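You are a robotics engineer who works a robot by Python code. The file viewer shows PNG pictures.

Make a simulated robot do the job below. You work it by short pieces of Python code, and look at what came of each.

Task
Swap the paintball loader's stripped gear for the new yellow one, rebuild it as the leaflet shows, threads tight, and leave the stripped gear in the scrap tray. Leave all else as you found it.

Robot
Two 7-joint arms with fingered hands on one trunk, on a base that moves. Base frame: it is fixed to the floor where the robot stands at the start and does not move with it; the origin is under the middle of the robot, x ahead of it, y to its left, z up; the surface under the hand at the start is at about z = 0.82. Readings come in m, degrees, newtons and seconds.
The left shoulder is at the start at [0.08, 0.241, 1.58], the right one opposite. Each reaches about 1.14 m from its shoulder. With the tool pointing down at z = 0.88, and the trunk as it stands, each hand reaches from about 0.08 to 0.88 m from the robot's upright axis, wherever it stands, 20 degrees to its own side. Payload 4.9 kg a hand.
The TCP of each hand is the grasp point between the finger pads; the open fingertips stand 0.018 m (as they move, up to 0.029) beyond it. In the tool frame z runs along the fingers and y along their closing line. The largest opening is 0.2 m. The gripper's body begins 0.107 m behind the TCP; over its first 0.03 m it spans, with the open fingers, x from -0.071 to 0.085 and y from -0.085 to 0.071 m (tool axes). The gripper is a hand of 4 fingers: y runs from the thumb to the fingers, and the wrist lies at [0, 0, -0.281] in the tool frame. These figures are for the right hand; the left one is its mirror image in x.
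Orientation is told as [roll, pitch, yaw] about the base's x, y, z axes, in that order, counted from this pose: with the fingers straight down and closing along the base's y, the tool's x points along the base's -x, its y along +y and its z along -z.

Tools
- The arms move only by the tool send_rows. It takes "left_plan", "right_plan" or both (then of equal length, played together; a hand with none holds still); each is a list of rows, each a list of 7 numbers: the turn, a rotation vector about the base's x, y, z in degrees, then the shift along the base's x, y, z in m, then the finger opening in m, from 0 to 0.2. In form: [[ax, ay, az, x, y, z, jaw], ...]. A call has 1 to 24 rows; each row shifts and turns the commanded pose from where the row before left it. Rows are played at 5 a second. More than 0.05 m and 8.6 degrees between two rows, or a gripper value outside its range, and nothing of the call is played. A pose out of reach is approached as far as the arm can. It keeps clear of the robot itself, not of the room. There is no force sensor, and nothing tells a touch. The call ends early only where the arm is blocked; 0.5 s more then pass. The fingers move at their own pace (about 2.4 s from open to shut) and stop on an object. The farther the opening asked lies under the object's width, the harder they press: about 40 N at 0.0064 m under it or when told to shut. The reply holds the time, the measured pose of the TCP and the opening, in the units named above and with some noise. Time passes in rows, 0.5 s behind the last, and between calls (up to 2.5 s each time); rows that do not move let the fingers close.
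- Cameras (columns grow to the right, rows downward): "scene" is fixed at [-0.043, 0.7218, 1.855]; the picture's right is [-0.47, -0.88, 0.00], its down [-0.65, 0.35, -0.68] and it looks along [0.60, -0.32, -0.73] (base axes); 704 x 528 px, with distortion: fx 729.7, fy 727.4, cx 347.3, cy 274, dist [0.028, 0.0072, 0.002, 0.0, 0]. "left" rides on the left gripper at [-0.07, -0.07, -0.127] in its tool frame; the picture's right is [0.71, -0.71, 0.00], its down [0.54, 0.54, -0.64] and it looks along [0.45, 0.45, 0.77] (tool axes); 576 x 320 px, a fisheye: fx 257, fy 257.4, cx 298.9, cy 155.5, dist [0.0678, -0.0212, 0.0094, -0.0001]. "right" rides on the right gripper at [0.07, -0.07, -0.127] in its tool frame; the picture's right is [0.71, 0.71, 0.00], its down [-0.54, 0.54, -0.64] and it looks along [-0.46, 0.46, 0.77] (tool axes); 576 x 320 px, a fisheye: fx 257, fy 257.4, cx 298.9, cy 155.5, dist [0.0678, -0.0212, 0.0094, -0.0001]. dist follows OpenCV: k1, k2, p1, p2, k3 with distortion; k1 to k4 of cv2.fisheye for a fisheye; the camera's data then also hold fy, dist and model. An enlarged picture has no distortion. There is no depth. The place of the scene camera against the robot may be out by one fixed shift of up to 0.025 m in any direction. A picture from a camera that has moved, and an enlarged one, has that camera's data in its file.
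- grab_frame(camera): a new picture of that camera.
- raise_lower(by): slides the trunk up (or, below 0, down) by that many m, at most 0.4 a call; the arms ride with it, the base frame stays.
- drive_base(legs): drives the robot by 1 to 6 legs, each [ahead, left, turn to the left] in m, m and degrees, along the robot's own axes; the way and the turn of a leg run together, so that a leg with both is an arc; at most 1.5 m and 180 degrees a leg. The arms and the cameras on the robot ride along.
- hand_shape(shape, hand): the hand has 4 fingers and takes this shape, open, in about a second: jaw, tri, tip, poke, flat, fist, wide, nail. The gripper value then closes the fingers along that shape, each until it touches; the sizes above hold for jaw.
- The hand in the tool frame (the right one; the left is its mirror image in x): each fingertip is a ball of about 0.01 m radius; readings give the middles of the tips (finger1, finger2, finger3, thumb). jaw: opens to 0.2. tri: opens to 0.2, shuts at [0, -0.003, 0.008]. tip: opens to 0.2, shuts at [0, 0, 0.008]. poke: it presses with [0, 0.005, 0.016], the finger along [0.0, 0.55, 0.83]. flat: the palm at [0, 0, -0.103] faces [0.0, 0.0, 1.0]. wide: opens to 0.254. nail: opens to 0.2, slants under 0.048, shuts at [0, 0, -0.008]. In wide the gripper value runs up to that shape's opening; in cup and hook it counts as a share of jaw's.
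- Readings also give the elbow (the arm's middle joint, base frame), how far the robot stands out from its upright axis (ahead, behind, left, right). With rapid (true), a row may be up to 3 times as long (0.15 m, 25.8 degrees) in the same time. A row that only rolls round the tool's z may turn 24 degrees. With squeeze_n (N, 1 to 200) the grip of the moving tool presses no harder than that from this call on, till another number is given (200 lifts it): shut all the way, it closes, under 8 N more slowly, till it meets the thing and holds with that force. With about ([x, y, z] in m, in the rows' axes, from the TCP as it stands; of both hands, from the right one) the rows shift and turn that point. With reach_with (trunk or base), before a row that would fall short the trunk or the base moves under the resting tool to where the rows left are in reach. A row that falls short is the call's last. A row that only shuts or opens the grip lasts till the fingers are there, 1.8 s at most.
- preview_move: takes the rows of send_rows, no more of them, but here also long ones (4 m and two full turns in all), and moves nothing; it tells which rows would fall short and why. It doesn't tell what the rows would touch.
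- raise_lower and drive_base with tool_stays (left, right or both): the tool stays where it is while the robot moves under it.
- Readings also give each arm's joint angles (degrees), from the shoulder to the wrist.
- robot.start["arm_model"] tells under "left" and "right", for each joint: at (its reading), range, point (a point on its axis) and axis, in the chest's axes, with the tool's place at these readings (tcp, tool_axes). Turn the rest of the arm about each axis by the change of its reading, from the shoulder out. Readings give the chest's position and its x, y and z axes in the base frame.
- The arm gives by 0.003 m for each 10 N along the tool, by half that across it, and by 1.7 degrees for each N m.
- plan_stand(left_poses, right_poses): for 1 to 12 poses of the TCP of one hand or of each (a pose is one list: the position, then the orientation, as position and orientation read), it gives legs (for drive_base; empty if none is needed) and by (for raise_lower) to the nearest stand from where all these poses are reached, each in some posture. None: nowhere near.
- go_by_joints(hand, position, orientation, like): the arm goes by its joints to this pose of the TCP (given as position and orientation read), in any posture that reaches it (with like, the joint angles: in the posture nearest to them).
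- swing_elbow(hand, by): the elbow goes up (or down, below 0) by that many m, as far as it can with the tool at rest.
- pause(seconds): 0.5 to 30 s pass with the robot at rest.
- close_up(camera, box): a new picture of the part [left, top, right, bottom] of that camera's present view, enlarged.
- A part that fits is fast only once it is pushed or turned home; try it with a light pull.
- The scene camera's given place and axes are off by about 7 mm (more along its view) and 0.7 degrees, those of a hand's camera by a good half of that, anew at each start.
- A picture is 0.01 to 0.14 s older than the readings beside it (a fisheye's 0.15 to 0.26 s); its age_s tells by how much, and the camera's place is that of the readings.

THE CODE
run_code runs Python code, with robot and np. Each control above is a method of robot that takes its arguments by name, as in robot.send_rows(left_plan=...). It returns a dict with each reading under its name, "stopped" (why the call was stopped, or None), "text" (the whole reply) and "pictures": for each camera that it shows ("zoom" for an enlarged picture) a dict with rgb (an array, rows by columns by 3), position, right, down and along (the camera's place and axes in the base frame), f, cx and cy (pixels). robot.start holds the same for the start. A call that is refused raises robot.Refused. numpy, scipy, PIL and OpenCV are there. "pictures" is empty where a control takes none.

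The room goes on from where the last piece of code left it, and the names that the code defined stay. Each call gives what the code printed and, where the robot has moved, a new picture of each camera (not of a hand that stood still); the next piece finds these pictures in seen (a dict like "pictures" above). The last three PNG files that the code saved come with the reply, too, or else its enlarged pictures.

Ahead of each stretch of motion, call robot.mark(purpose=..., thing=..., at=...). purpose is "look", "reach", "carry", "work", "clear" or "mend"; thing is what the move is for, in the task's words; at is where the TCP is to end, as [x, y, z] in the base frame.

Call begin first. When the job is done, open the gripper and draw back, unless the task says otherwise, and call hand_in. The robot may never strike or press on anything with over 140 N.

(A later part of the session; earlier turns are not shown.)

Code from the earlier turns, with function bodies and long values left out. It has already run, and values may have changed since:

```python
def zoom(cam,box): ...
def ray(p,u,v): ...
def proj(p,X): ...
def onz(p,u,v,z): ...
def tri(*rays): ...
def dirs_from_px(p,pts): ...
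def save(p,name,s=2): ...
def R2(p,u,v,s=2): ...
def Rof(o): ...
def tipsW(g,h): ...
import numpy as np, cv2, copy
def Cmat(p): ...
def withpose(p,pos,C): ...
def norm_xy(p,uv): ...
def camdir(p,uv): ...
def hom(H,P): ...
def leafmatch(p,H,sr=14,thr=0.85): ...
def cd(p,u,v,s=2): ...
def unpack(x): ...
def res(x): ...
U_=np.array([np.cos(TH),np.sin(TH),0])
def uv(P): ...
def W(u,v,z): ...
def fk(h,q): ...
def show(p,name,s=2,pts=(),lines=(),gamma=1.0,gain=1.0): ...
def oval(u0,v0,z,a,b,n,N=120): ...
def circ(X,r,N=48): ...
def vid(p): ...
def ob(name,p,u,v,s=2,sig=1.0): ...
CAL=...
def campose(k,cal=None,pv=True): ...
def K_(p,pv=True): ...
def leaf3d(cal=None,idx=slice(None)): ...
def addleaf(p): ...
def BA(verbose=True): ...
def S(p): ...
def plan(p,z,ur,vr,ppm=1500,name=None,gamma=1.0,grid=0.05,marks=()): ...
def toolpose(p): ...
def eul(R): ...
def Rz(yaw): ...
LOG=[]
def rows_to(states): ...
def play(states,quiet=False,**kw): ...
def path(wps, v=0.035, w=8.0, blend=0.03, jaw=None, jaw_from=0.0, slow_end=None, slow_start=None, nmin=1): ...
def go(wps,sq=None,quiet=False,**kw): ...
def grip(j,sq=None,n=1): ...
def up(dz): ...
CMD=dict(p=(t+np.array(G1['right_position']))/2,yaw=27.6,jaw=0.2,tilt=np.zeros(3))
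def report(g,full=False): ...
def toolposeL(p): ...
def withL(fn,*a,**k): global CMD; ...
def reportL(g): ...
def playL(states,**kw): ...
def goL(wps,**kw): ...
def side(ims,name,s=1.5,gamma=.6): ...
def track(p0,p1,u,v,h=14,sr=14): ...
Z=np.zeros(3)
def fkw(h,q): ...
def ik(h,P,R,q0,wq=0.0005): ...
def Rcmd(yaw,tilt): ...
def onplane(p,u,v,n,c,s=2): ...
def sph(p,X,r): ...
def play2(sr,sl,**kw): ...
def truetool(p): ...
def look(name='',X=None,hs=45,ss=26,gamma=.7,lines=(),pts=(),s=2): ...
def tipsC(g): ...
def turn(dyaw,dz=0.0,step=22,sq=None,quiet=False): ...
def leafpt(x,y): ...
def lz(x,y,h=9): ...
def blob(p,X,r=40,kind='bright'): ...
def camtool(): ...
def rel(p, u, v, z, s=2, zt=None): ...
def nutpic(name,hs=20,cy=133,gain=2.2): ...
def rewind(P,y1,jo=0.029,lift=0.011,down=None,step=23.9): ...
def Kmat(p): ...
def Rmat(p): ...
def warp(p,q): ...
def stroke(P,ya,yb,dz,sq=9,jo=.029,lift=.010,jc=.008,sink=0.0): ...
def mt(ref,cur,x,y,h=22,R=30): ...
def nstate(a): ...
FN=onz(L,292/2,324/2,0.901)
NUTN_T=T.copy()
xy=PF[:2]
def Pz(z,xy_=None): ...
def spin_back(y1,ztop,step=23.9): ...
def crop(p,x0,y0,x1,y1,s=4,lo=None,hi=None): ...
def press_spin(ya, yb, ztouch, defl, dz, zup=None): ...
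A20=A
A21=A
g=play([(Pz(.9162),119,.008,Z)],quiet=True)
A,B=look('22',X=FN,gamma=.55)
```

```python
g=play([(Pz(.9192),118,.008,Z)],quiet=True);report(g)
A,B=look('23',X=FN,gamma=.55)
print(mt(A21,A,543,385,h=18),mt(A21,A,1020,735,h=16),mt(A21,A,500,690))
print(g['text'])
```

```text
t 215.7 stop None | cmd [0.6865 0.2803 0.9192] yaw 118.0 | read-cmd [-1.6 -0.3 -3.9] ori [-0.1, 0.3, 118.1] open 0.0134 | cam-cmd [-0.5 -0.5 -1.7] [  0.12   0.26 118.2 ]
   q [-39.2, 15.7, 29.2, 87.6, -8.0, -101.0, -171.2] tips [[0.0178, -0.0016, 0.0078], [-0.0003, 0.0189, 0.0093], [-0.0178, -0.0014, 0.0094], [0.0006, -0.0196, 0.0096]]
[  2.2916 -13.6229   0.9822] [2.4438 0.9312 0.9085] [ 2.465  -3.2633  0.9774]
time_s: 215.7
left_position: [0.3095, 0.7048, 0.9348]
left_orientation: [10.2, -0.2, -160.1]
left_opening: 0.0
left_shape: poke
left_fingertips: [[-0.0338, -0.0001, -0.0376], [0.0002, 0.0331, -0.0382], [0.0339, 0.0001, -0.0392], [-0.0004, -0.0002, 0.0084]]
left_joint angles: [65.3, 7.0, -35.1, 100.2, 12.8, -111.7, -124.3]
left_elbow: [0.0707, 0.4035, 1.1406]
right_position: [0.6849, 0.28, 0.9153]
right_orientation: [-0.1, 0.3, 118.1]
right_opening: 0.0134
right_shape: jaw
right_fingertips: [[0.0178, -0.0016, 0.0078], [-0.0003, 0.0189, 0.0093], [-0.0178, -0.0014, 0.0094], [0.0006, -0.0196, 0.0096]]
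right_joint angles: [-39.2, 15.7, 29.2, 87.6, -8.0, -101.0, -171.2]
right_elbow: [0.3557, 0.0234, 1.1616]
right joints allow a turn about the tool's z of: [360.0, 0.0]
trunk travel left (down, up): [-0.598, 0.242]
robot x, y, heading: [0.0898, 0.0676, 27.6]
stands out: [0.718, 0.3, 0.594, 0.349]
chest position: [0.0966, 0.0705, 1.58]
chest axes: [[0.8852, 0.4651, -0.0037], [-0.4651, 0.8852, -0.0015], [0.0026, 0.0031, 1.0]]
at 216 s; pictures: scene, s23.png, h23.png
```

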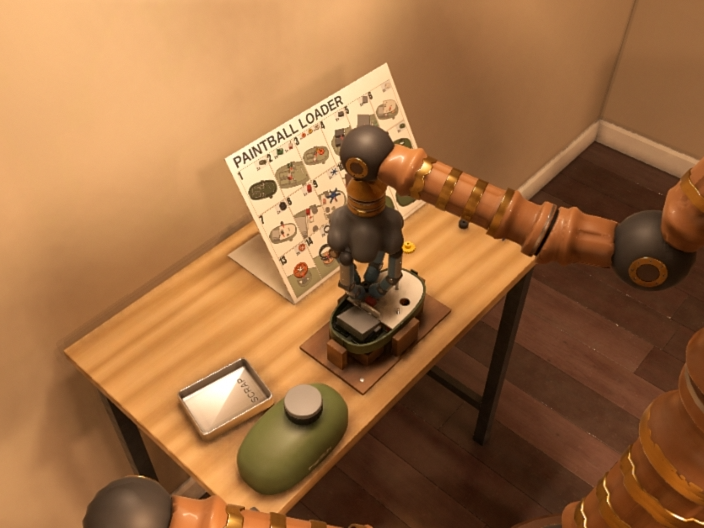

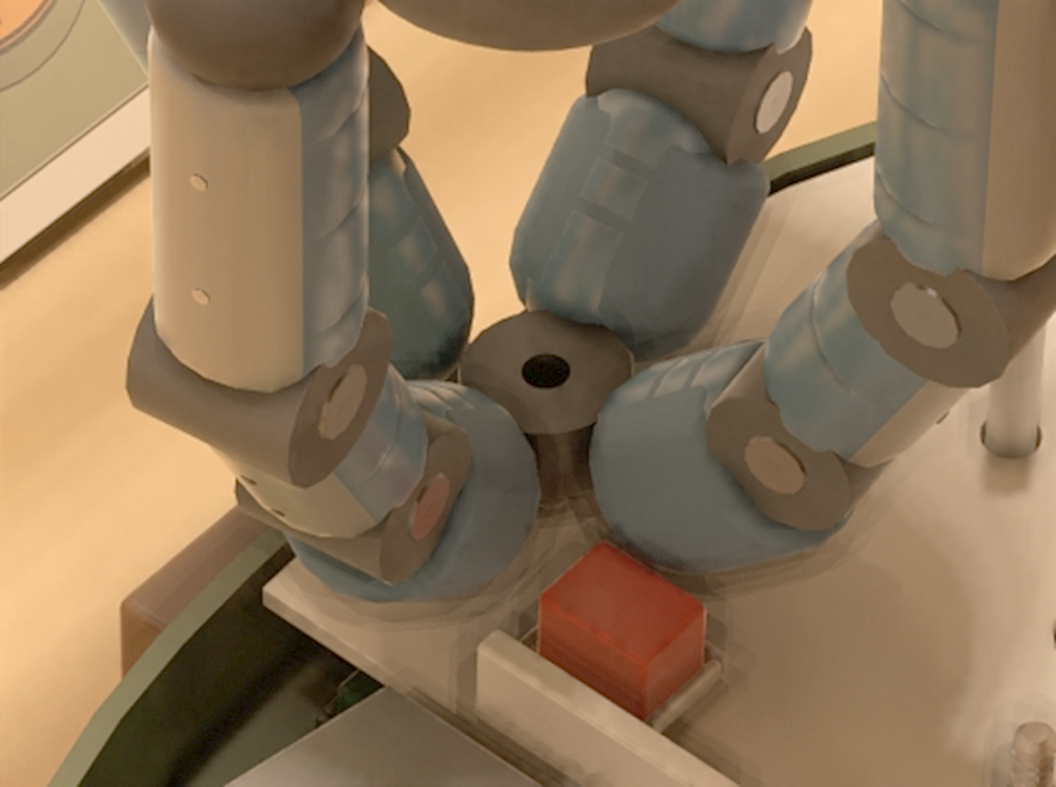

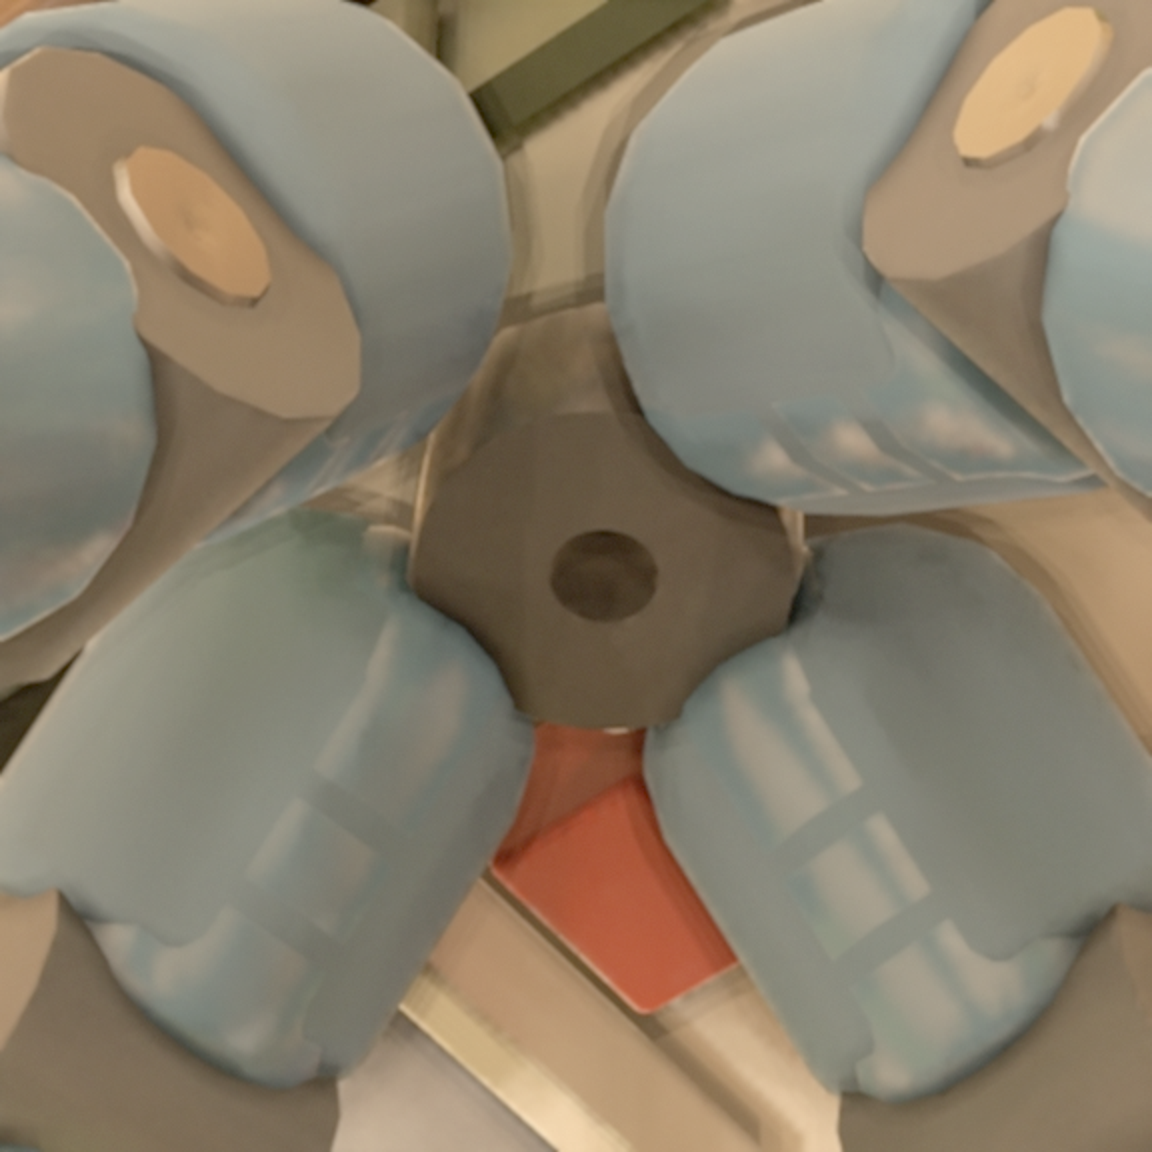

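```python
print(rows_to([(CMD['p']+[0,0,0.0007*k/16],CMD['yaw']-22.123456*k,.008,Z) for k in (1,2)]))
import dis
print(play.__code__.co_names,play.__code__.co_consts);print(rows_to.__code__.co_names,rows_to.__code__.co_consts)
r=robot.preview_move(right_plan=[[0,0,0,0,0,0,0.008]]);print(r['text'])
```

```text
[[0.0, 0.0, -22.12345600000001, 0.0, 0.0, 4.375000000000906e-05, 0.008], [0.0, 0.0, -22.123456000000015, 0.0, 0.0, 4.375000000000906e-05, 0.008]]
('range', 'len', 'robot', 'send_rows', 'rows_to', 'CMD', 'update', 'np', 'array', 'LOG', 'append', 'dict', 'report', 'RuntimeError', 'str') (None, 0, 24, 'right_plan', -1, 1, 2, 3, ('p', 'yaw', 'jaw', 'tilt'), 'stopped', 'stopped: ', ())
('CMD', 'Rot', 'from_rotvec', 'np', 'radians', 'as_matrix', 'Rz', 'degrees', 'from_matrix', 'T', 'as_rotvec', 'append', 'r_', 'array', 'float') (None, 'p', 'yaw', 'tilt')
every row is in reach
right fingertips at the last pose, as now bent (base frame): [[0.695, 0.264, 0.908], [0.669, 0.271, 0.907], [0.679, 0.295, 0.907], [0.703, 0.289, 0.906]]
at 216 s; pictures: scene
```

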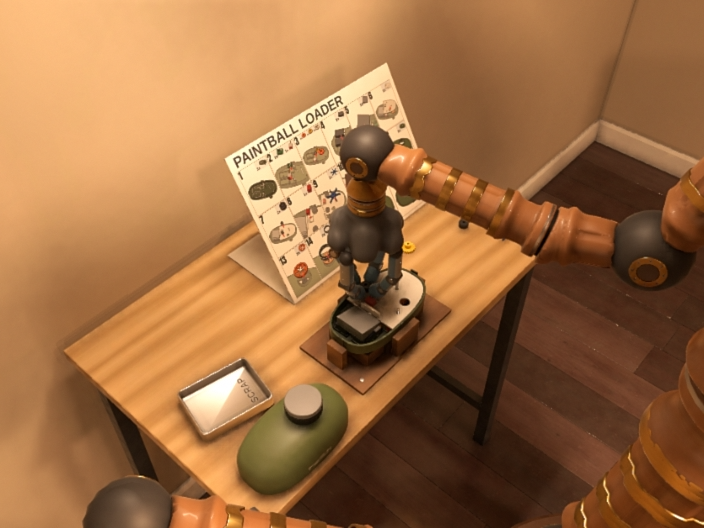

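```python
import re
def pv(rows):
    t=robot.preview_move(right_plan=rows)['text'];return np.array(eval(t.split('(base frame): ')[1].split('\n')[0])).mean(0)
b=pv([[0,0,0,0,0,0,.008]]);print(b)
for d in (0.00004,0.00006,0.00014,0.00016,0.00024):
    print(d,24*d,(pv([[0,0,0,0,0,d,.008]]*24)-b)*1000,(pv([[0,0,0,0,0,24*d,.008]])-b)*1000,(pv([[0,0,-15,0,0,d,.008]]*24)-b)*1000)
print(len(LOG),LOG[-1])
```

```text
[0.6865 0.2797 0.907 ]
4e-05 0.0009600000000000001 [0. 0. 0.] [0. 0. 1.] [0. 0. 0.]
6e-05 0.00144 [0. 0. 2.] [0. 0. 1.] [0. 0. 2.]
0.00014 0.0033599999999999997 [0. 0. 2.] [0. 0. 3.] [0. 0. 2.]
0.00016 0.0038400000000000005 [0. 0. 5.] [0. 0. 4.] [0. 0. 5.]
0.00024 0.00576 [0. 0. 5.] [0. 0. 6.] [0. 0. 5.]
76 ({'p': array([0.6865, 0.2803, 0.9192]), 'yaw': 118, 'jaw': 0.008, 'tilt': array([0., 0., 0.])}, {'stopped': None, 'text': "time_s: 215.7\nleft_position: [0.3095, 0.7048, 0.9348]\nleft_orientation: [10.2, -0.2, -160.1]\nleft_opening: 0.0\nleft_shape: poke\nleft_fingertips: [[-0.0338, -0.0001, -0.0376], [0.0002, 0.0331, -0.0382], [0.0339, 0.0001, -0.0392], [-0.0004, -0.0002, 0.0084]]\nleft_joint angles: [65.3, 7.0, -35.1, 100.2, 12.8, -111.7, -124.3]\nleft_elbow: [0.0707, 0.4035, 1.1406]\nright_position: [0.6849, 0.28, 0.9153]\nright_orientation: [-0.1, 0.3, 118.1]\nright_opening: 0.0134\nright_shape: jaw\nright_fingertips: [[0.0178, -0.0016, 0.0078], [-0.0003, 0.0189, 0.0093], [-0.0178, -0.0014, 0.0094], [0.0006, -0.0196, 0.0096]]\nright_joint angles: [-39.2, 15.7, 29.2, 87.6, -8.0, -101.0, -171.2]\nright_elbow: [0.3557, 0.0234, 1.1616]\nright joints allow a turn about the tool's z of: [360.0, 0.0]\ntrunk travel left (down, up): [-0.598, 0.242]\nrobot x, y, heading: [0.0898, 0.0676, 27.6]\nstands out: [0.718, 0.3, 0.594, 0.349]\nchest position: [0.0966, 0.0705,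 1.58]\nchest axes: [[0.8852, 0.4651, -0.0037], [-0.4651, 0.8852, -0.0015], [0.0026, 0.0031, 1.0]]", 'time_s': 215.7, 'left_position': [0.3095, 0.7048, 0.9348], 'left_orientation': [10.2, -0.2, -160.1], 'left_opening': 0.0, 'left_shape': 'poke', 'left_fingertips': [[-0.0338, -0.0001, -0.0376], [0.0002, 0.0331, -0.0382], [0.0339, 0.0001, -0.0392], [-0.0004, -0.0002, 0.0084]], 'left_joint angles': [65.3, 7.0, -35.1, 100.2, 12.8, -111.7, -124.3], 'left_elbow': [0.0707, 0.4035, 1.1406], 'right_position': [0.6849, 0.28, 0.9153], 'right_orientation': [-0.1, 0.3, 118.1], 'right_opening': 0.0134, 'right_shape': 'jaw', 'right_fingertips': [[0.0178, -0.0016, 0.0078], [-0.0003, 0.0189, 0.0093], [-0.0178, -0.0014, 0.0094], [0.0006, -0.0196, 0.0096]], 'right_joint angles': [-39.2, 15.7, 29.2, 87.6, -8.0, -101.0, -171.2], 'right_elbow': [0.3557, 0.0234, 1.1616], "right joints allow a turn about the tool's z of": [360.0, 0.0], 'trunk travel left (down, up)': [-0.598, 0.242], 'robot x, y, heading': [0.0898, 0.0676, 27.6], 'stands out': [0.718, 0.3, 0.594, 0.349], 'chest position': [0.0966, 0.0705, 1.58], 'chest axes': [[0.8852, 0.4651, -0.0037], [-0.4651, 0.8852, -0.0015], [0.0026, 0.0031, 1.0]], 'pictures': {}})
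at 216 s; pictures: scene
```

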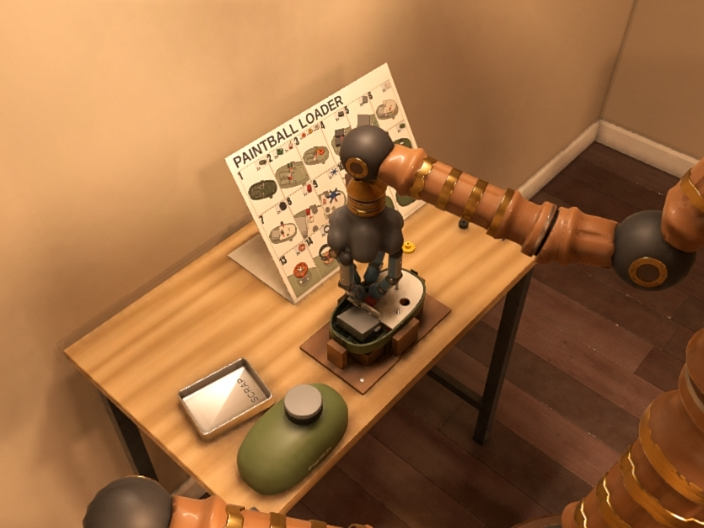

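```python
def true_aim():
    out=[]
    for rot in ([0,0,0],[0,0,180],[180,0,0],[0,180,0]):
        out.append(np.mean([pv([[*rot,d,d,d,CMD['jaw']]])-d for d in np.arange(0,0.001,0.0002)],0))
    return np.mean(out,0),np.array(out)
ta,o=true_aim();print(o,ta,(ta-CMD['p'])*1000)
```

```text
[[0.6866 0.2796 0.907 ]
 [0.6854 0.2796 0.907 ]
 [0.6866 0.2796 0.925 ]
 [0.6854 0.2796 0.925 ]] [0.686  0.2796 0.916 ] [-0.5 -0.7 -3.2]
at 216 s; pictures: scene
```

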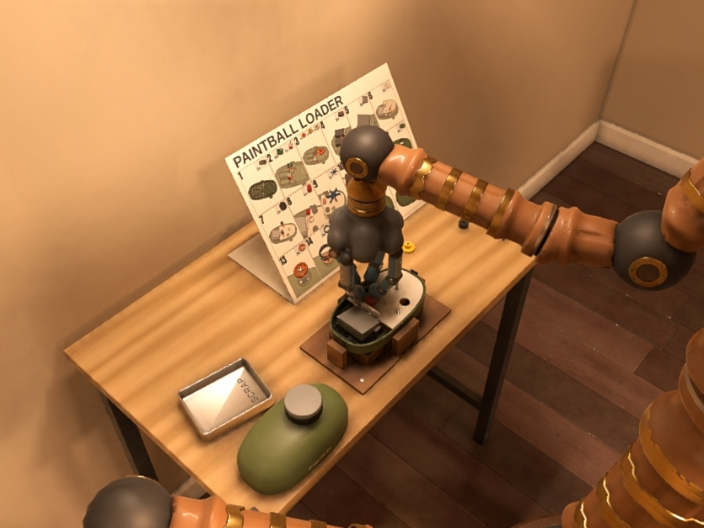

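```python
for i,(c,gg) in enumerate(LOG):
    if 'right_position' in gg and i>=8: print(i,round(gg['time_s']),np.round(c['p'],4),round(c['yaw']),np.round((np.array(gg['right_position'])-c['p'])*1000,1))
```

```text
8 26 [0.6471 0.2737 0.925 ] -25 [-0.  -0.3 -4. ]
9 30 [0.6471 0.2737 0.9245] -25 [-0.4 -0.9  1.7]
10 36 [0.6471 0.2737 0.987 ] -25 [-0.2  0.5  0.5]
11 39 [0.512  0.5041 0.854 ] -25 [-0.2 -0.2 -0.4]
12 40 [0.512  0.5041 0.845 ] -25 [ 0.9  0.9 -0.1]
13 42 [0.512  0.5041 0.845 ] -25 [ 0.5  0.7 -0.2]
14 45 [0.6159 0.3267 0.985 ] -115 [ 0.4 -0.3  0.5]
15 48 [0.6647 0.227  0.962 ] -205 [-0.5 -0.1  0. ]
16 49 [0.6647 0.2261 0.9215] -205 [-0.5  0.9  0.6]
17 50 [0.6647 0.2261 0.9215] -205 [-0.5  0.6  0.9]
18 52 [0.6647 0.2261 0.9215] -115 [-1.4  2.3  0.7]
19 54 [0.6647 0.2261 0.9215] -133 [-0.2 -0.6  1.5]
20 55 [0.6647 0.2261 0.9215] -168 [-0.2  1.   1.4]
21 61 [0.6648 0.2256 0.9195] -168 [-0.4  1.7 -1. ]
22 62 [0.6648 0.2256 0.9275] -168 [-0.7  0.2  0. ]
23 66 [ 0.8554 -0.0602  0.841 ] -168 [-1.3 -0.8  1.6]
24 67 [ 0.8554 -0.0602  0.834 ] -168 [-0.8  0.5  4.4]
25 69 [ 0.8554 -0.0602  0.8378] -168 [-0.2  0.3  0.9]
26 72 [0.6871 0.1664 0.965 ] -190 [-0.   0.8 -0.8]
27 75 [0.6661 0.2265 0.928 ] -190 [-1.8  0.2 -0.1]
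28 77 [0.6661 0.2265 0.9095] -190 [-2.4  0.9  0.1]
29 78 [0.6661 0.2265 0.9078] -190 [ 0.6 -0.2  0.9]
30 80 [0.6661 0.2265 0.9128] -190 [ 0.5 -0.7  0.3]
31 85 [ 0.736  -0.0976  0.843 ] -190 [-0.6  0.1  0.3]
32 86 [ 0.736  -0.0976  0.8376] -190 [ 1.3 -1.1  2.8]
33 88 [ 0.736  -0.0976  0.8376] -190 [-0.4 -0.8  1.4]
34 96 [0.6179 0.254  0.925 ] -240 [-0.2 -0.1  0.6]
35 99 [0.6187 0.2553 0.9125] -240 [-0.7 -1.3  0.9]
36 100 [0.6187 0.2553 0.9137] -200 [ 0.1 -0.2  3. ]
37 101 [0.6187 0.2553 0.9157] -230 [-1.1 -1.6  0.9]
38 103 [0.6197 0.2548 0.9097] -230 [-1.6 -1.2 -0.6]
39 104 [0.6197 0.2548 0.9102] -140 [-2.3 -0.7  1. ]
40 107 [0.6197 0.2548 0.9102] -35 [-1.5 -0.2  0.8]
41 109 [0.6197 0.2548 0.9102] 115 [-1.  -1.2  1.2]
42 113 [0.6197 0.2548 0.9207] -232 [-2.3 -1.   1.4]
43 114 [0.6205 0.2544 0.91  ] -235 [-1.4 -0.3  0.3]
44 118 [0.6205 0.2544 0.9107] 115 [-1.6  0.  -0.1]
45 119 [0.6205 0.2544 0.9127] 115 [-0.1 -0.8 -0.1]
46 124 [0.6205 0.2544 0.9112] -237 [-0.4 -1.   1.2]
47 128 [0.6205 0.2544 0.9134] 118 [-1.4 -1.1  0. ]
48 128 [0.6205 0.2544 0.9154] 118 [-0.7 -0.4  0.7]
49 134 [0.6205 0.2544 0.9118] -237 [-1.5 -0.6 -0.3]
50 138 [0.6205 0.2544 0.913 ] 118 [-2.5 -0.6  0.2]
51 143 [0.6205 0.2544 0.9118] -237 [-0.8 -0.6  0.2]
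52 147 [0.6205 0.2544 0.9126] 118 [-1.5  0.2  1.6]
53 150 [0.6205 0.2544 0.9108] 40 [-1.2 -1.9  0.7]
54 151 [0.6205 0.2544 0.9268] 46 [-0.5 -0.9  0.3]
55 155 [ 0.7975 -0.0172  0.8418] -48 [-1.1 -0.4  1.4]
56 156 [ 0.7975 -0.0172  0.8378] -48 [-0.8 -0.1  1.3]
57 161 [0.6865 0.2803 0.929 ] -168 [-1.2 -0.1 -0.4]
58 162 [0.6865 0.2803 0.9165] -237 [-2.4 -0.7  4.7]
59 166 [0.6865 0.2803 0.9171] 118 [-1.  -0.4  4.1]
60 169 [0.6865 0.2803 0.929 ] -168 [-0.2 -0.7 -1.8]
61 171 [0.6865 0.2803 0.9115] -237 [-0.4 -1.4  9.3]
62 175 [0.6865 0.2803 0.9127] 113 [-1.  -0.7  7.8]
63 178 [0.6865 0.2803 0.928 ] -168 [ 0.4 -0.7 -1.2]
64 179 [0.6865 0.2803 0.9174] -238 [-1.  -0.7  3.4]
65 183 [0.6865 0.2803 0.9181] 114 [-0.7  2.6  3.9]
66 187 [0.6865 0.2803 0.9181] -238 [-1.2 -2.6  5.1]
67 191 [0.6865 0.2803 0.9188] 114 [0.1 1.  6.9]
68 195 [0.6865 0.2803 0.9188] -238 [-0.9 -1.7  4.8]
69 199 [0.6865 0.2803 0.9195] 114 [0.8 1.3 6.7]
70 203 [0.6865 0.2803 0.92  ] -238 [-1.  -0.8  4. ]
71 206 [0.6865 0.2803 0.9207] 114 [-0.8 -0.1  4.2]
72 207 [0.6865 0.2803 0.922 ] 118 [ 0.2 -1.3 -3.2]
73 213 [0.6865 0.2803 0.9132] 118 [-0.6 -1.4 -0.2]
74 215 [0.6865 0.2803 0.9162] 119 [-0.7 -1.7 -2.8]
75 216 [0.6865 0.2803 0.9192] 118 [-1.6 -0.3 -3.9]
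at 216 s; pictures: none, as the robot has not moved
```

```python
CMD['p']=np.round(CMD['p']+[-.0005,-.0007,-.0036],4)
NUTN_T=np.round(NUTN_T+[-.0005,-.0007,0],4)
_play0=play
def Q(st): return [(np.round(np.array(p,float),4),round(float(y),1),j,t) for p,y,j,t in st]
def play(states,quiet=False,**kw): return _play0(Q(states),quiet=quiet,**kw)
T=np.round(W(0.745,-0.215,0.8378),4);robot.mark(purpose='carry',thing='far thumb nut',at=[float(x) for x in T])
p0=CMD['p'].copy()+U_*0.0009
g=play([(p0+[0,0,.003],114,.008,Z),(p0+[0,0,.007],110,.008,Z),(p0+[0,0,.014],106,.008,Z)],quiet=True);report(g)
A,B=look('24',X=FN,gamma=.55)
print(mt(A21,A,1020,735,h=16),mt(A21,A,500,690))
```

```text
t 216.8 stop None | cmd [0.6868 0.2799 0.9296] yaw 106.0 | read-cmd [-1.3 -0.8  0.6] ori [-0.2, 0.4, 106.6] open 0.0138 | cam-cmd [1.4 0.2 1.7] [ -0.12   0.25 106.56]
   q [-40.1, 16.2, 30.4, 89.0, -8.7, -102.7, -160.1] tips [[0.0163, -0.0009, 0.0072], [0.0003, 0.0163, 0.0077], [-0.0137, -0.0006, 0.0071], [0.0001, -0.0141, 0.0074]]
[ -0.4871 -40.1934   0.4777] [-6.1997 -6.675   0.7732]
at 217 s; pictures: scene, right, s24.png, h24.png
```

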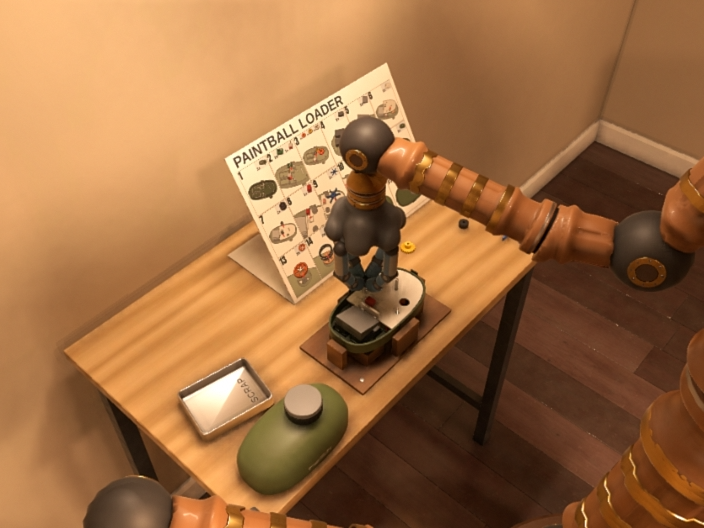

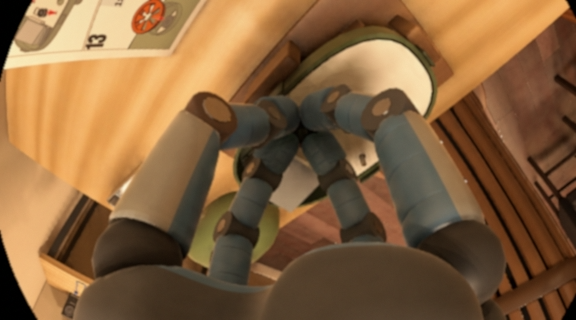

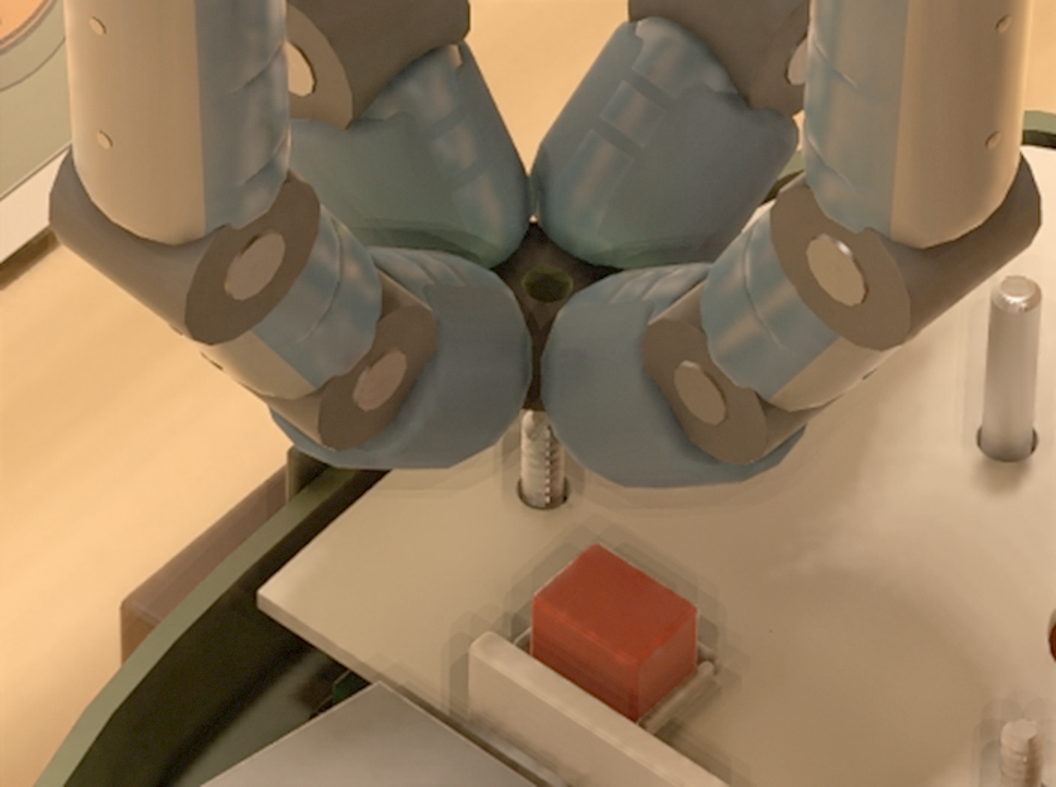

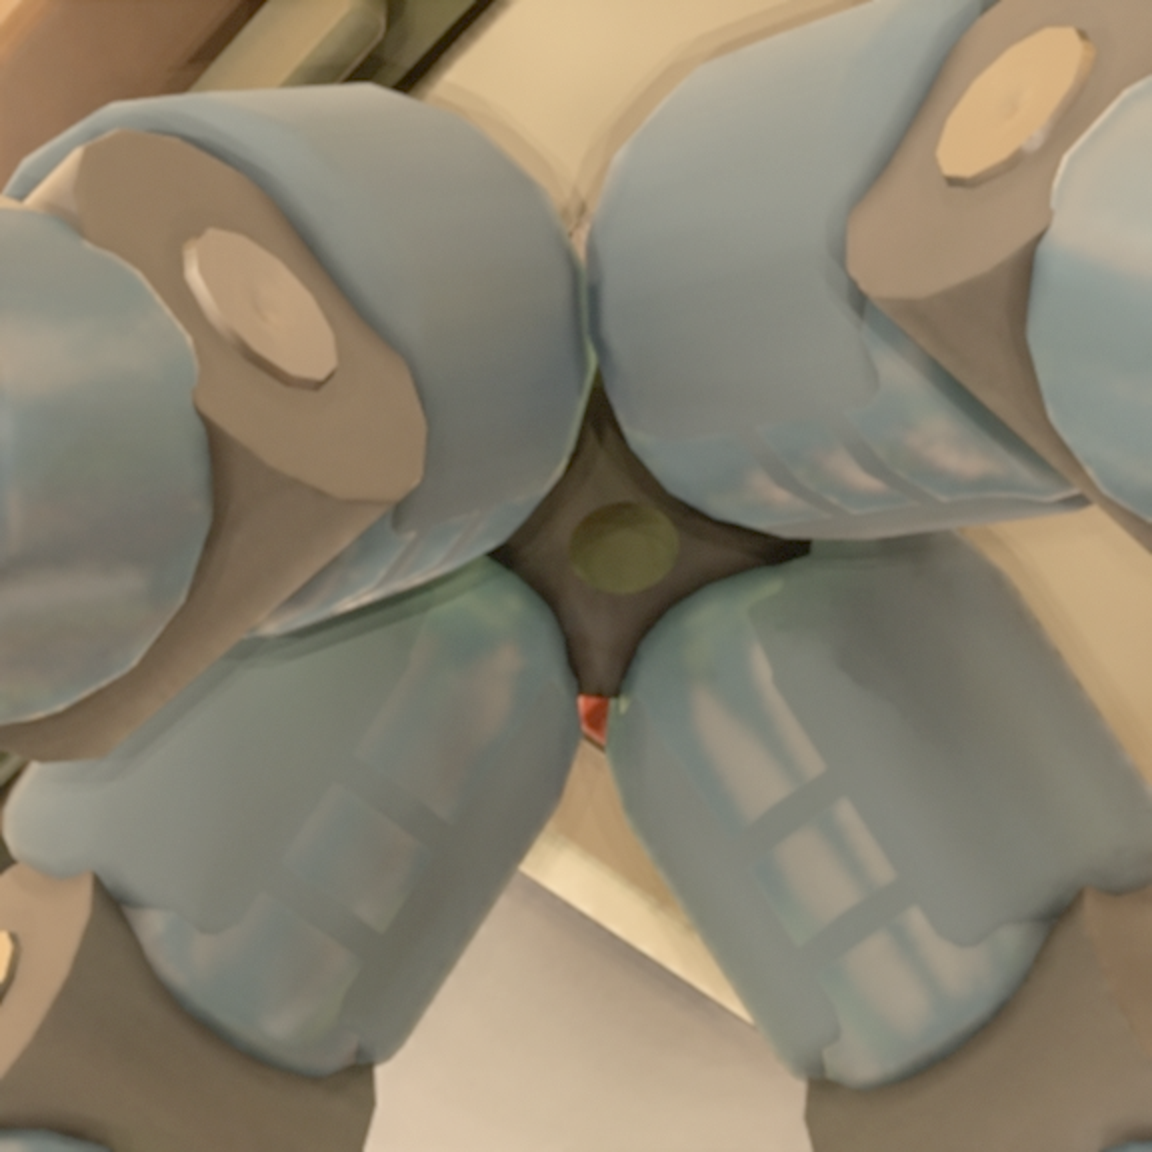

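```python
wp=[(CMD['p']+[0,0,.02],100),(W(0.745,-0.10,0.948),60),(T+[0,0,.045],20),(T+[0,0,.003],12)]
st=path(wp,v=.032,w=8.3,slow_end=0.008)
print(len(st),robot.preview_move(right_plan=rows_to(st))['text'][:100])
g=play(st,quiet=True);report(g)
A,B=look('25')
```

```text
14 every row is in reach
right fingertips at the last pose, as now bent (base frame): [[0.759, 0.044, 0
t 220.0 stop None | cmd [0.7739 0.0487 0.8408] yaw 12.0 | read-cmd [ 0.1 -1.2  0.7] ori [-0.1, 0.3, 12.6] open 0.0134 | cam-cmd [0.8 0.8 0.8] [-0.16  0.2  12.46]
   q [-32.9, 12.3, 52.1, 84.7, -9.8, -92.4, -93.7] tips [[0.0163, -0.0009, 0.0072], [0.0003, 0.0163, 0.0077], [-0.0137, -0.0006, 0.0071], [0.0001, -0.0141, 0.0074]]
at 220 s; pictures: scene, right, s25.png, h25.png
```

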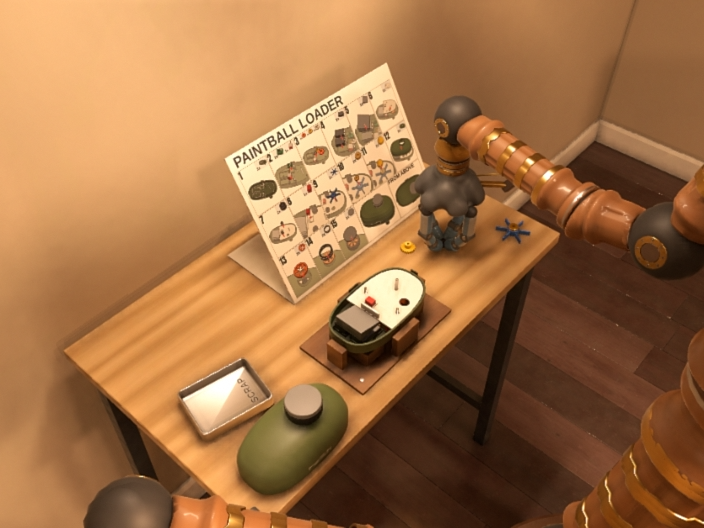

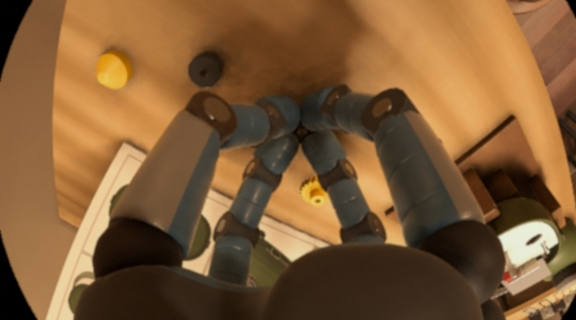

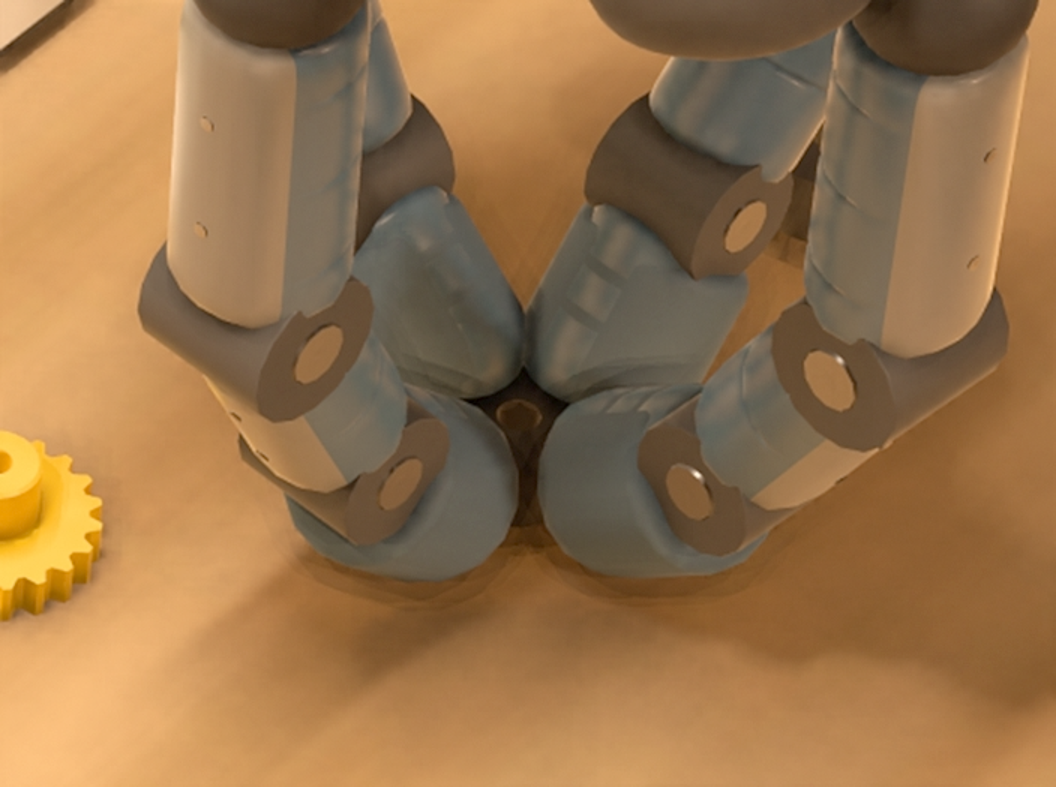

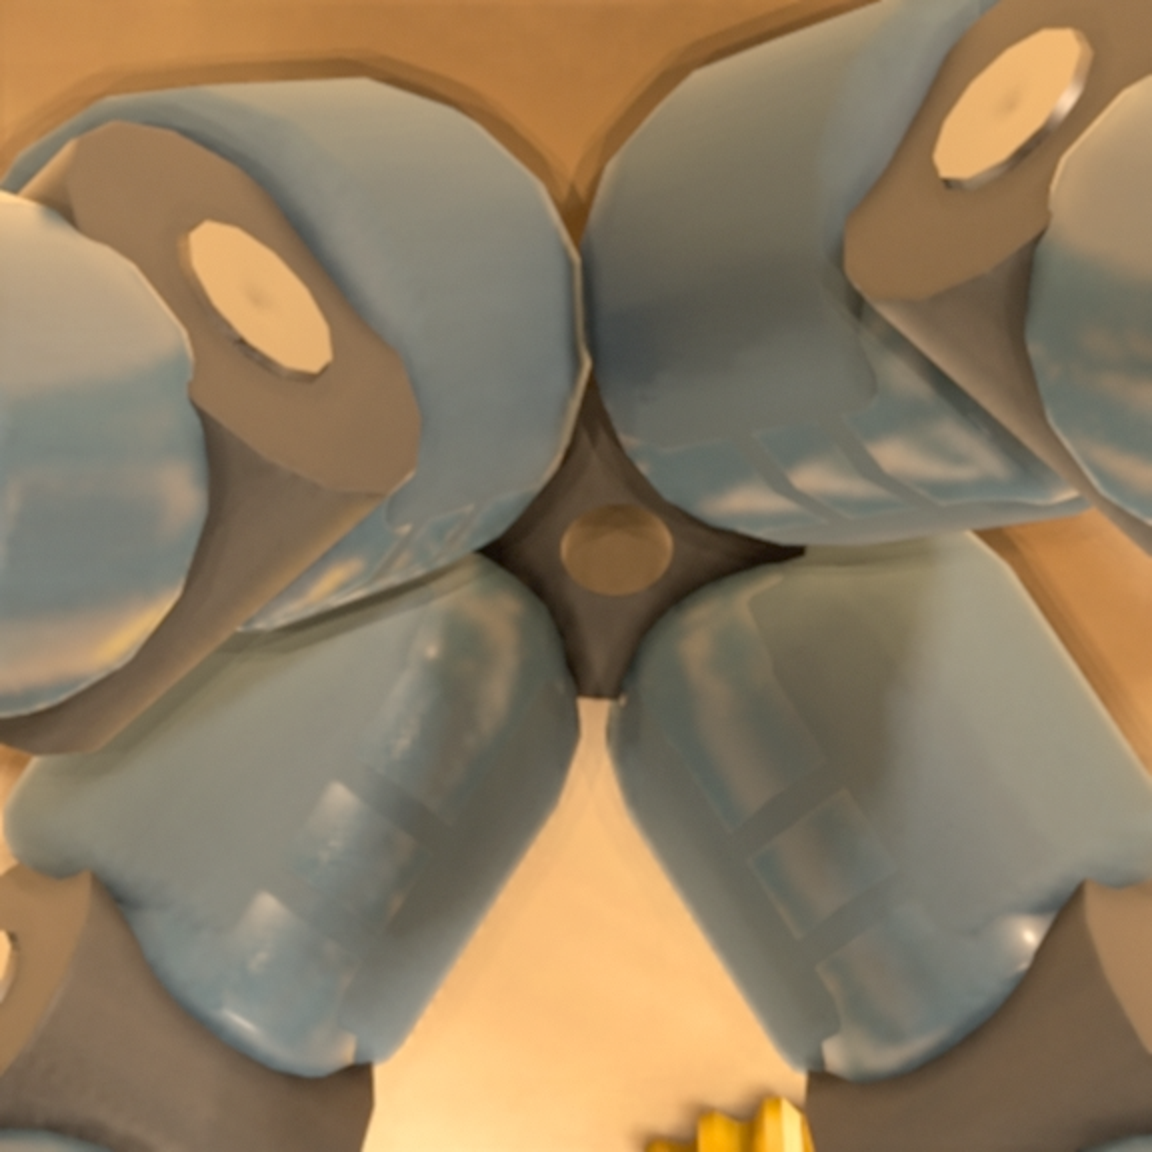

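```python
g=play([(T,12,.008,Z),(T,12,.03,Z)],quiet=True);report(g)
NUTF_T=T.copy()
B=zoom('right',[254,90,344,180]);show(K_(B),'h26.png',s=1.5,gamma=.7);NF_REF=B
LD2=zoom('scene',[336,288,408,342]);show(S(LD2),'ld2.png',s=2,gamma=.8)
for k,v in CAL['pts'].items(): print(k,uv(v))
```

```text
t 221.6 stop None | cmd [0.7739 0.0487 0.8378] yaw 12.0 | read-cmd [-0.2  0.1  2. ] ori [-0.1, 0.2, 12.6] open 0.0327 | cam-cmd [1.8 1.3 2.7] [-0.19  0.15 12.54]
   q [-32.8, 12.3, 52.0, 84.4, -9.8, -91.9, -93.7] tips [[0.0253, 0.0007, 0.0078], [-0.0004, 0.0285, 0.0082], [-0.0234, 0.0002, 0.0087], [-0.0001, -0.025, 0.0081]]
F [0.6466 0.0631 0.9001]
c_fl [0.7767 0.1625 0.8238]
c_nl [0.6291 0.1625 0.823 ]
c_nr [ 0.6293 -0.0838  0.8238]
cone [ 0.7023 -0.0109  0.9242]
cube_fr [0.7226 0.0411 0.8977]
cube_nl [0.7075 0.0521 0.8978]
cube_nr [0.7071 0.0413 0.8972]
deckF [0.7539 0.0638 0.8844]
deckN [0.6521 0.0648 0.886 ]
feed [0.6726 0.0041 0.8859]
feed2 [0.6736 0.004  0.8857]
gear [ 0.7916 -0.1593  0.8334]
nutF [0.7384 0.0306 0.9008]
nutF3 [0.7387 0.0309 0.9012]
nutN [0.6668 0.031  0.901 ]
nutN2 [0.6679 0.0308 0.9007]
nutN3 [0.6674 0.0308 0.901 ]
rampF [0.7297 0.1171 0.9047]
rib_n [0.6839 0.0615 0.8984]
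screw_fr [ 0.7577 -0.0649  0.8271]
screw_nl [0.6483 0.1438 0.8266]
shaft [ 0.7037 -0.0111  0.912 ]
shaft3 [ 0.7031 -0.0108  0.9123]
tabN_l [0.6458 0.05   0.8916]
tabN_r [0.6458 0.0275 0.8915]
trayP [0.8054 0.2849 0.8184]
at 222 s; pictures: scene, right, h26.png, ld2.png
```

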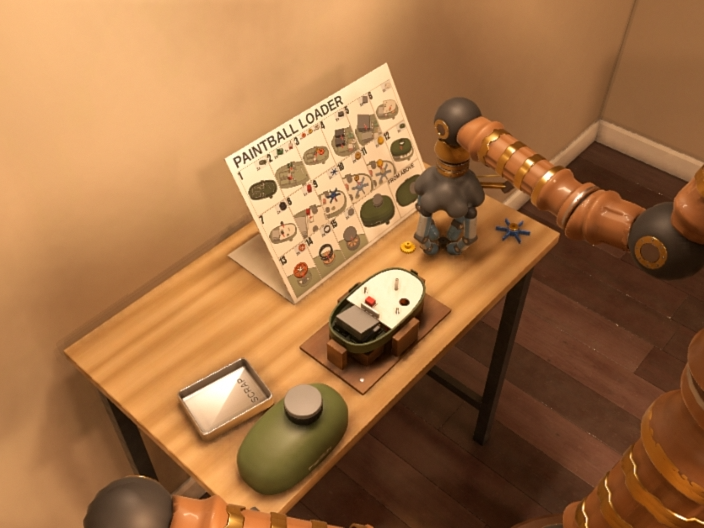

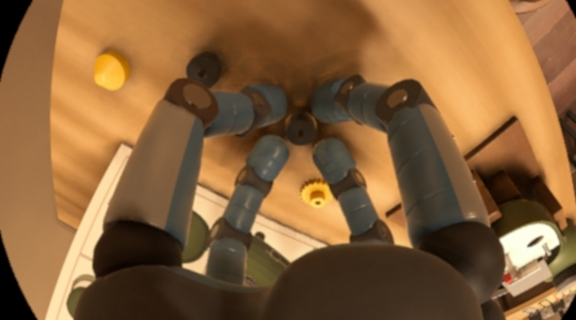

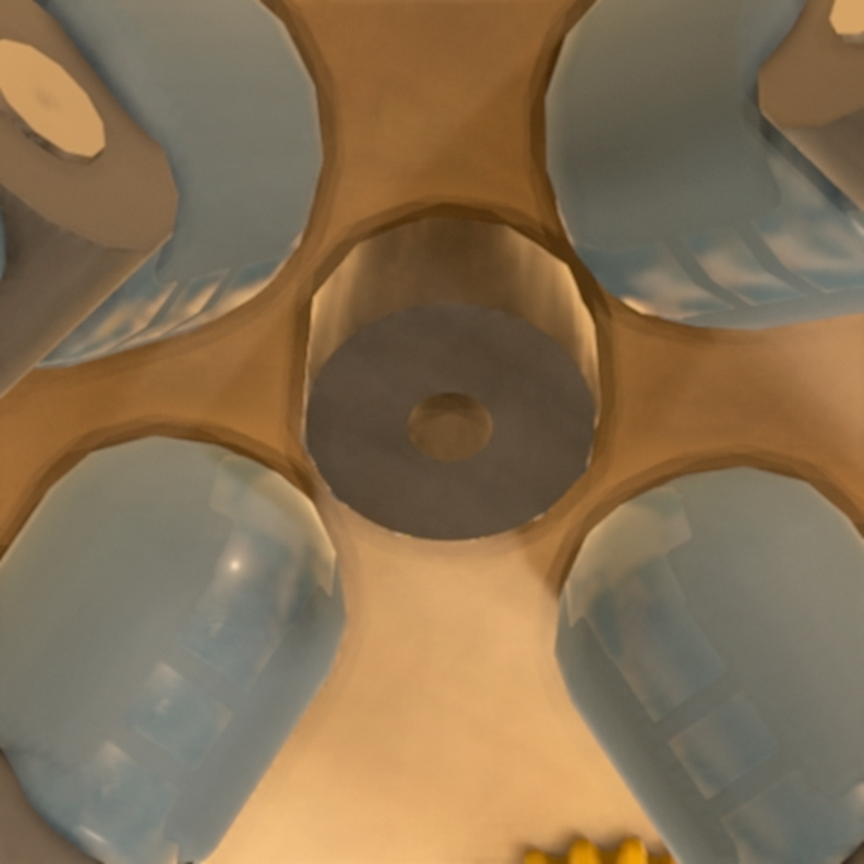

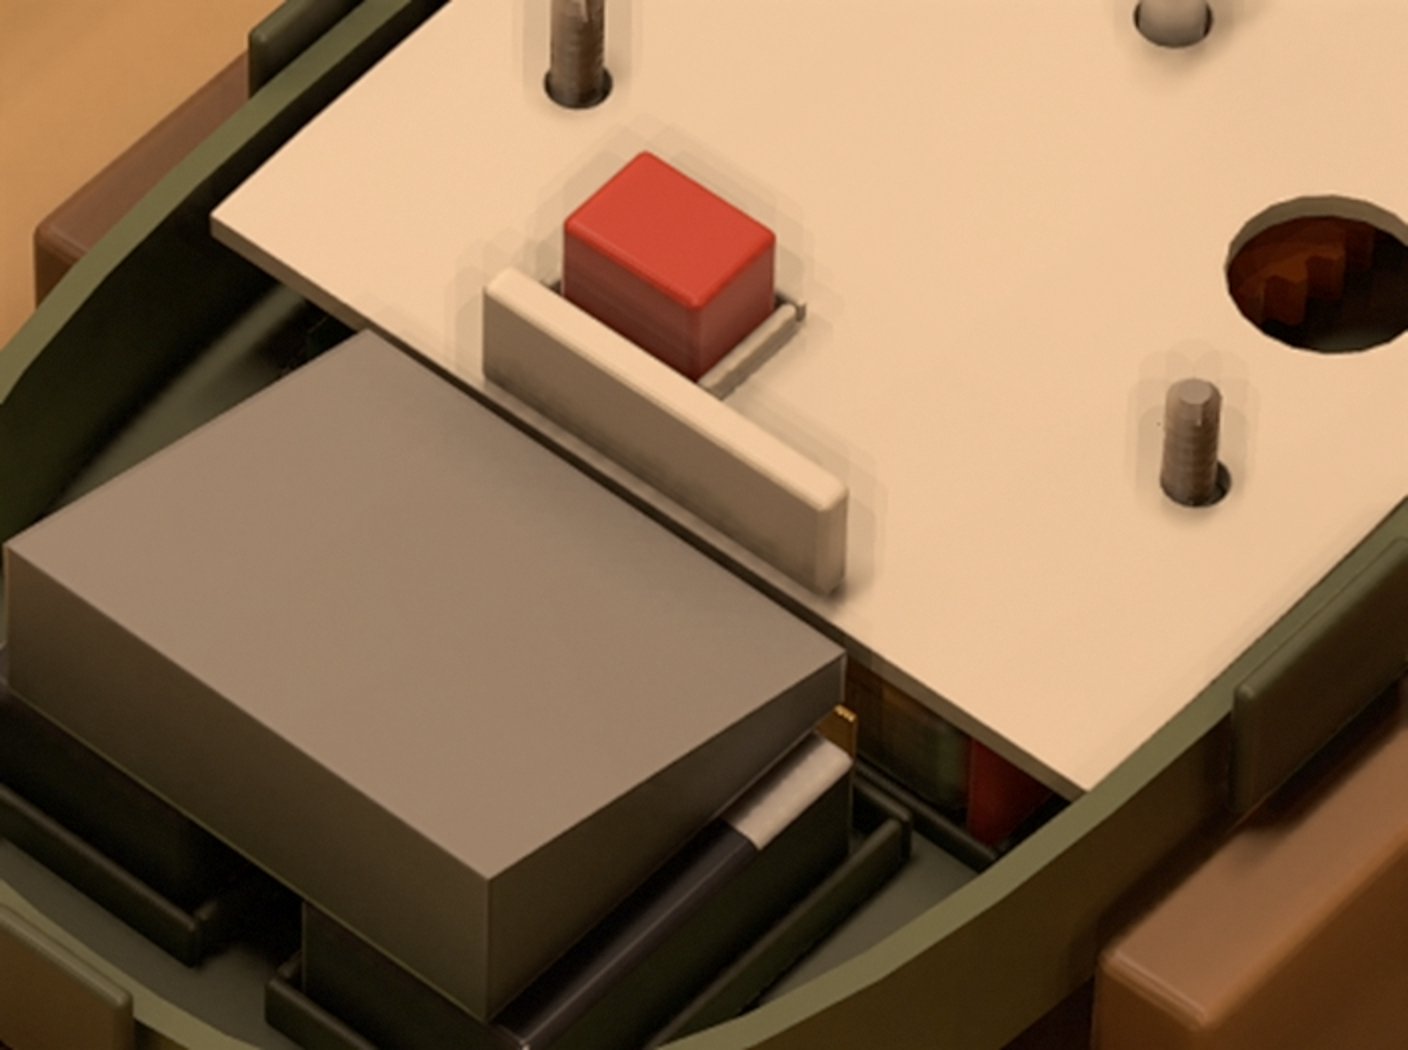

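```python
L=S(LD2);f=lambda x,y,z: uv(onz(L,x/2,y/2,z))
print('rampHi',f(490,878,.9047),f(8,545,.9047))
for z in (.888,.890,.892,.894): print(z,f(845,655,z),f(368,330,z))
print('ramp bottom',[f(490,1018,z) for z in (.884,.885,.886)])
print('rib top',f(510,268,.8984),f(484,288,.8984),f(848,488,.8984),f(825,508,.8984))
print('rib bot',f(484,375,.8857),f(825,597,.8857),f(848,578,.8857))
print('deck',f(212,213,.8857),f(1086,790,.8857))
print('block',[f(x,y,.8977) for x,y in ((645,152),(776,236),(697,309),(565,226))])
print('pocket',f(800,303,.8885),f(790,305,.8885),f(705,385,.8885))
print('stud holes',f(578,86,.8857),f(1195,483,.8857),'shaft',f(1173,20,.8857),'stud top',f(1194,393,.898))
print('big hole',f(1331,273,.8857))
```

```text
rampHi [0.6746 0.117  0.9047] [0.7298 0.1172 0.9047]
0.888 [0.6765 0.0675 0.888 ] [0.7324 0.0673 0.888 ]
0.89 [0.6754 0.0688 0.89  ] [0.7312 0.0686 0.89  ]
0.892 [0.6744 0.0701 0.892 ] [0.7301 0.0699 0.892 ]
0.894 [0.6734 0.0714 0.894 ] [0.729  0.0712 0.894 ]
ramp bottom [array([0.6752, 0.116 , 0.884 ]), array([0.6747, 0.1166, 0.885 ]), array([0.6742, 0.1172, 0.886 ])]
rib top [0.7219 0.0602 0.8984] [0.7221 0.0635 0.8984] [0.6832 0.0597 0.8984] [0.6832 0.0628 0.8984]
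rib bot [0.7224 0.0628 0.8857] [0.6832 0.0622 0.8857] [0.6831 0.0592 0.8857]
deck [0.7533 0.0647 0.8857] [0.6523 0.0636 0.8857]
block [array([0.7223, 0.0414, 0.8977]), array([0.7071, 0.0411, 0.8977]), array([0.7068, 0.0523, 0.8977]), array([0.7219, 0.0528, 0.8977])]
pocket [0.7054 0.0395 0.8885] [0.7059 0.0403 0.8885] [0.7055 0.0525 0.8885]
stud holes [0.7388 0.0312 0.8857] [0.6673 0.0303 0.8857] shaft [ 0.7037 -0.0111  0.8857] stud top [0.6677 0.0308 0.898 ]
big hole [0.6737 0.0031 0.8857]
at 222 s; pictures: none, as the robot has not moved
```

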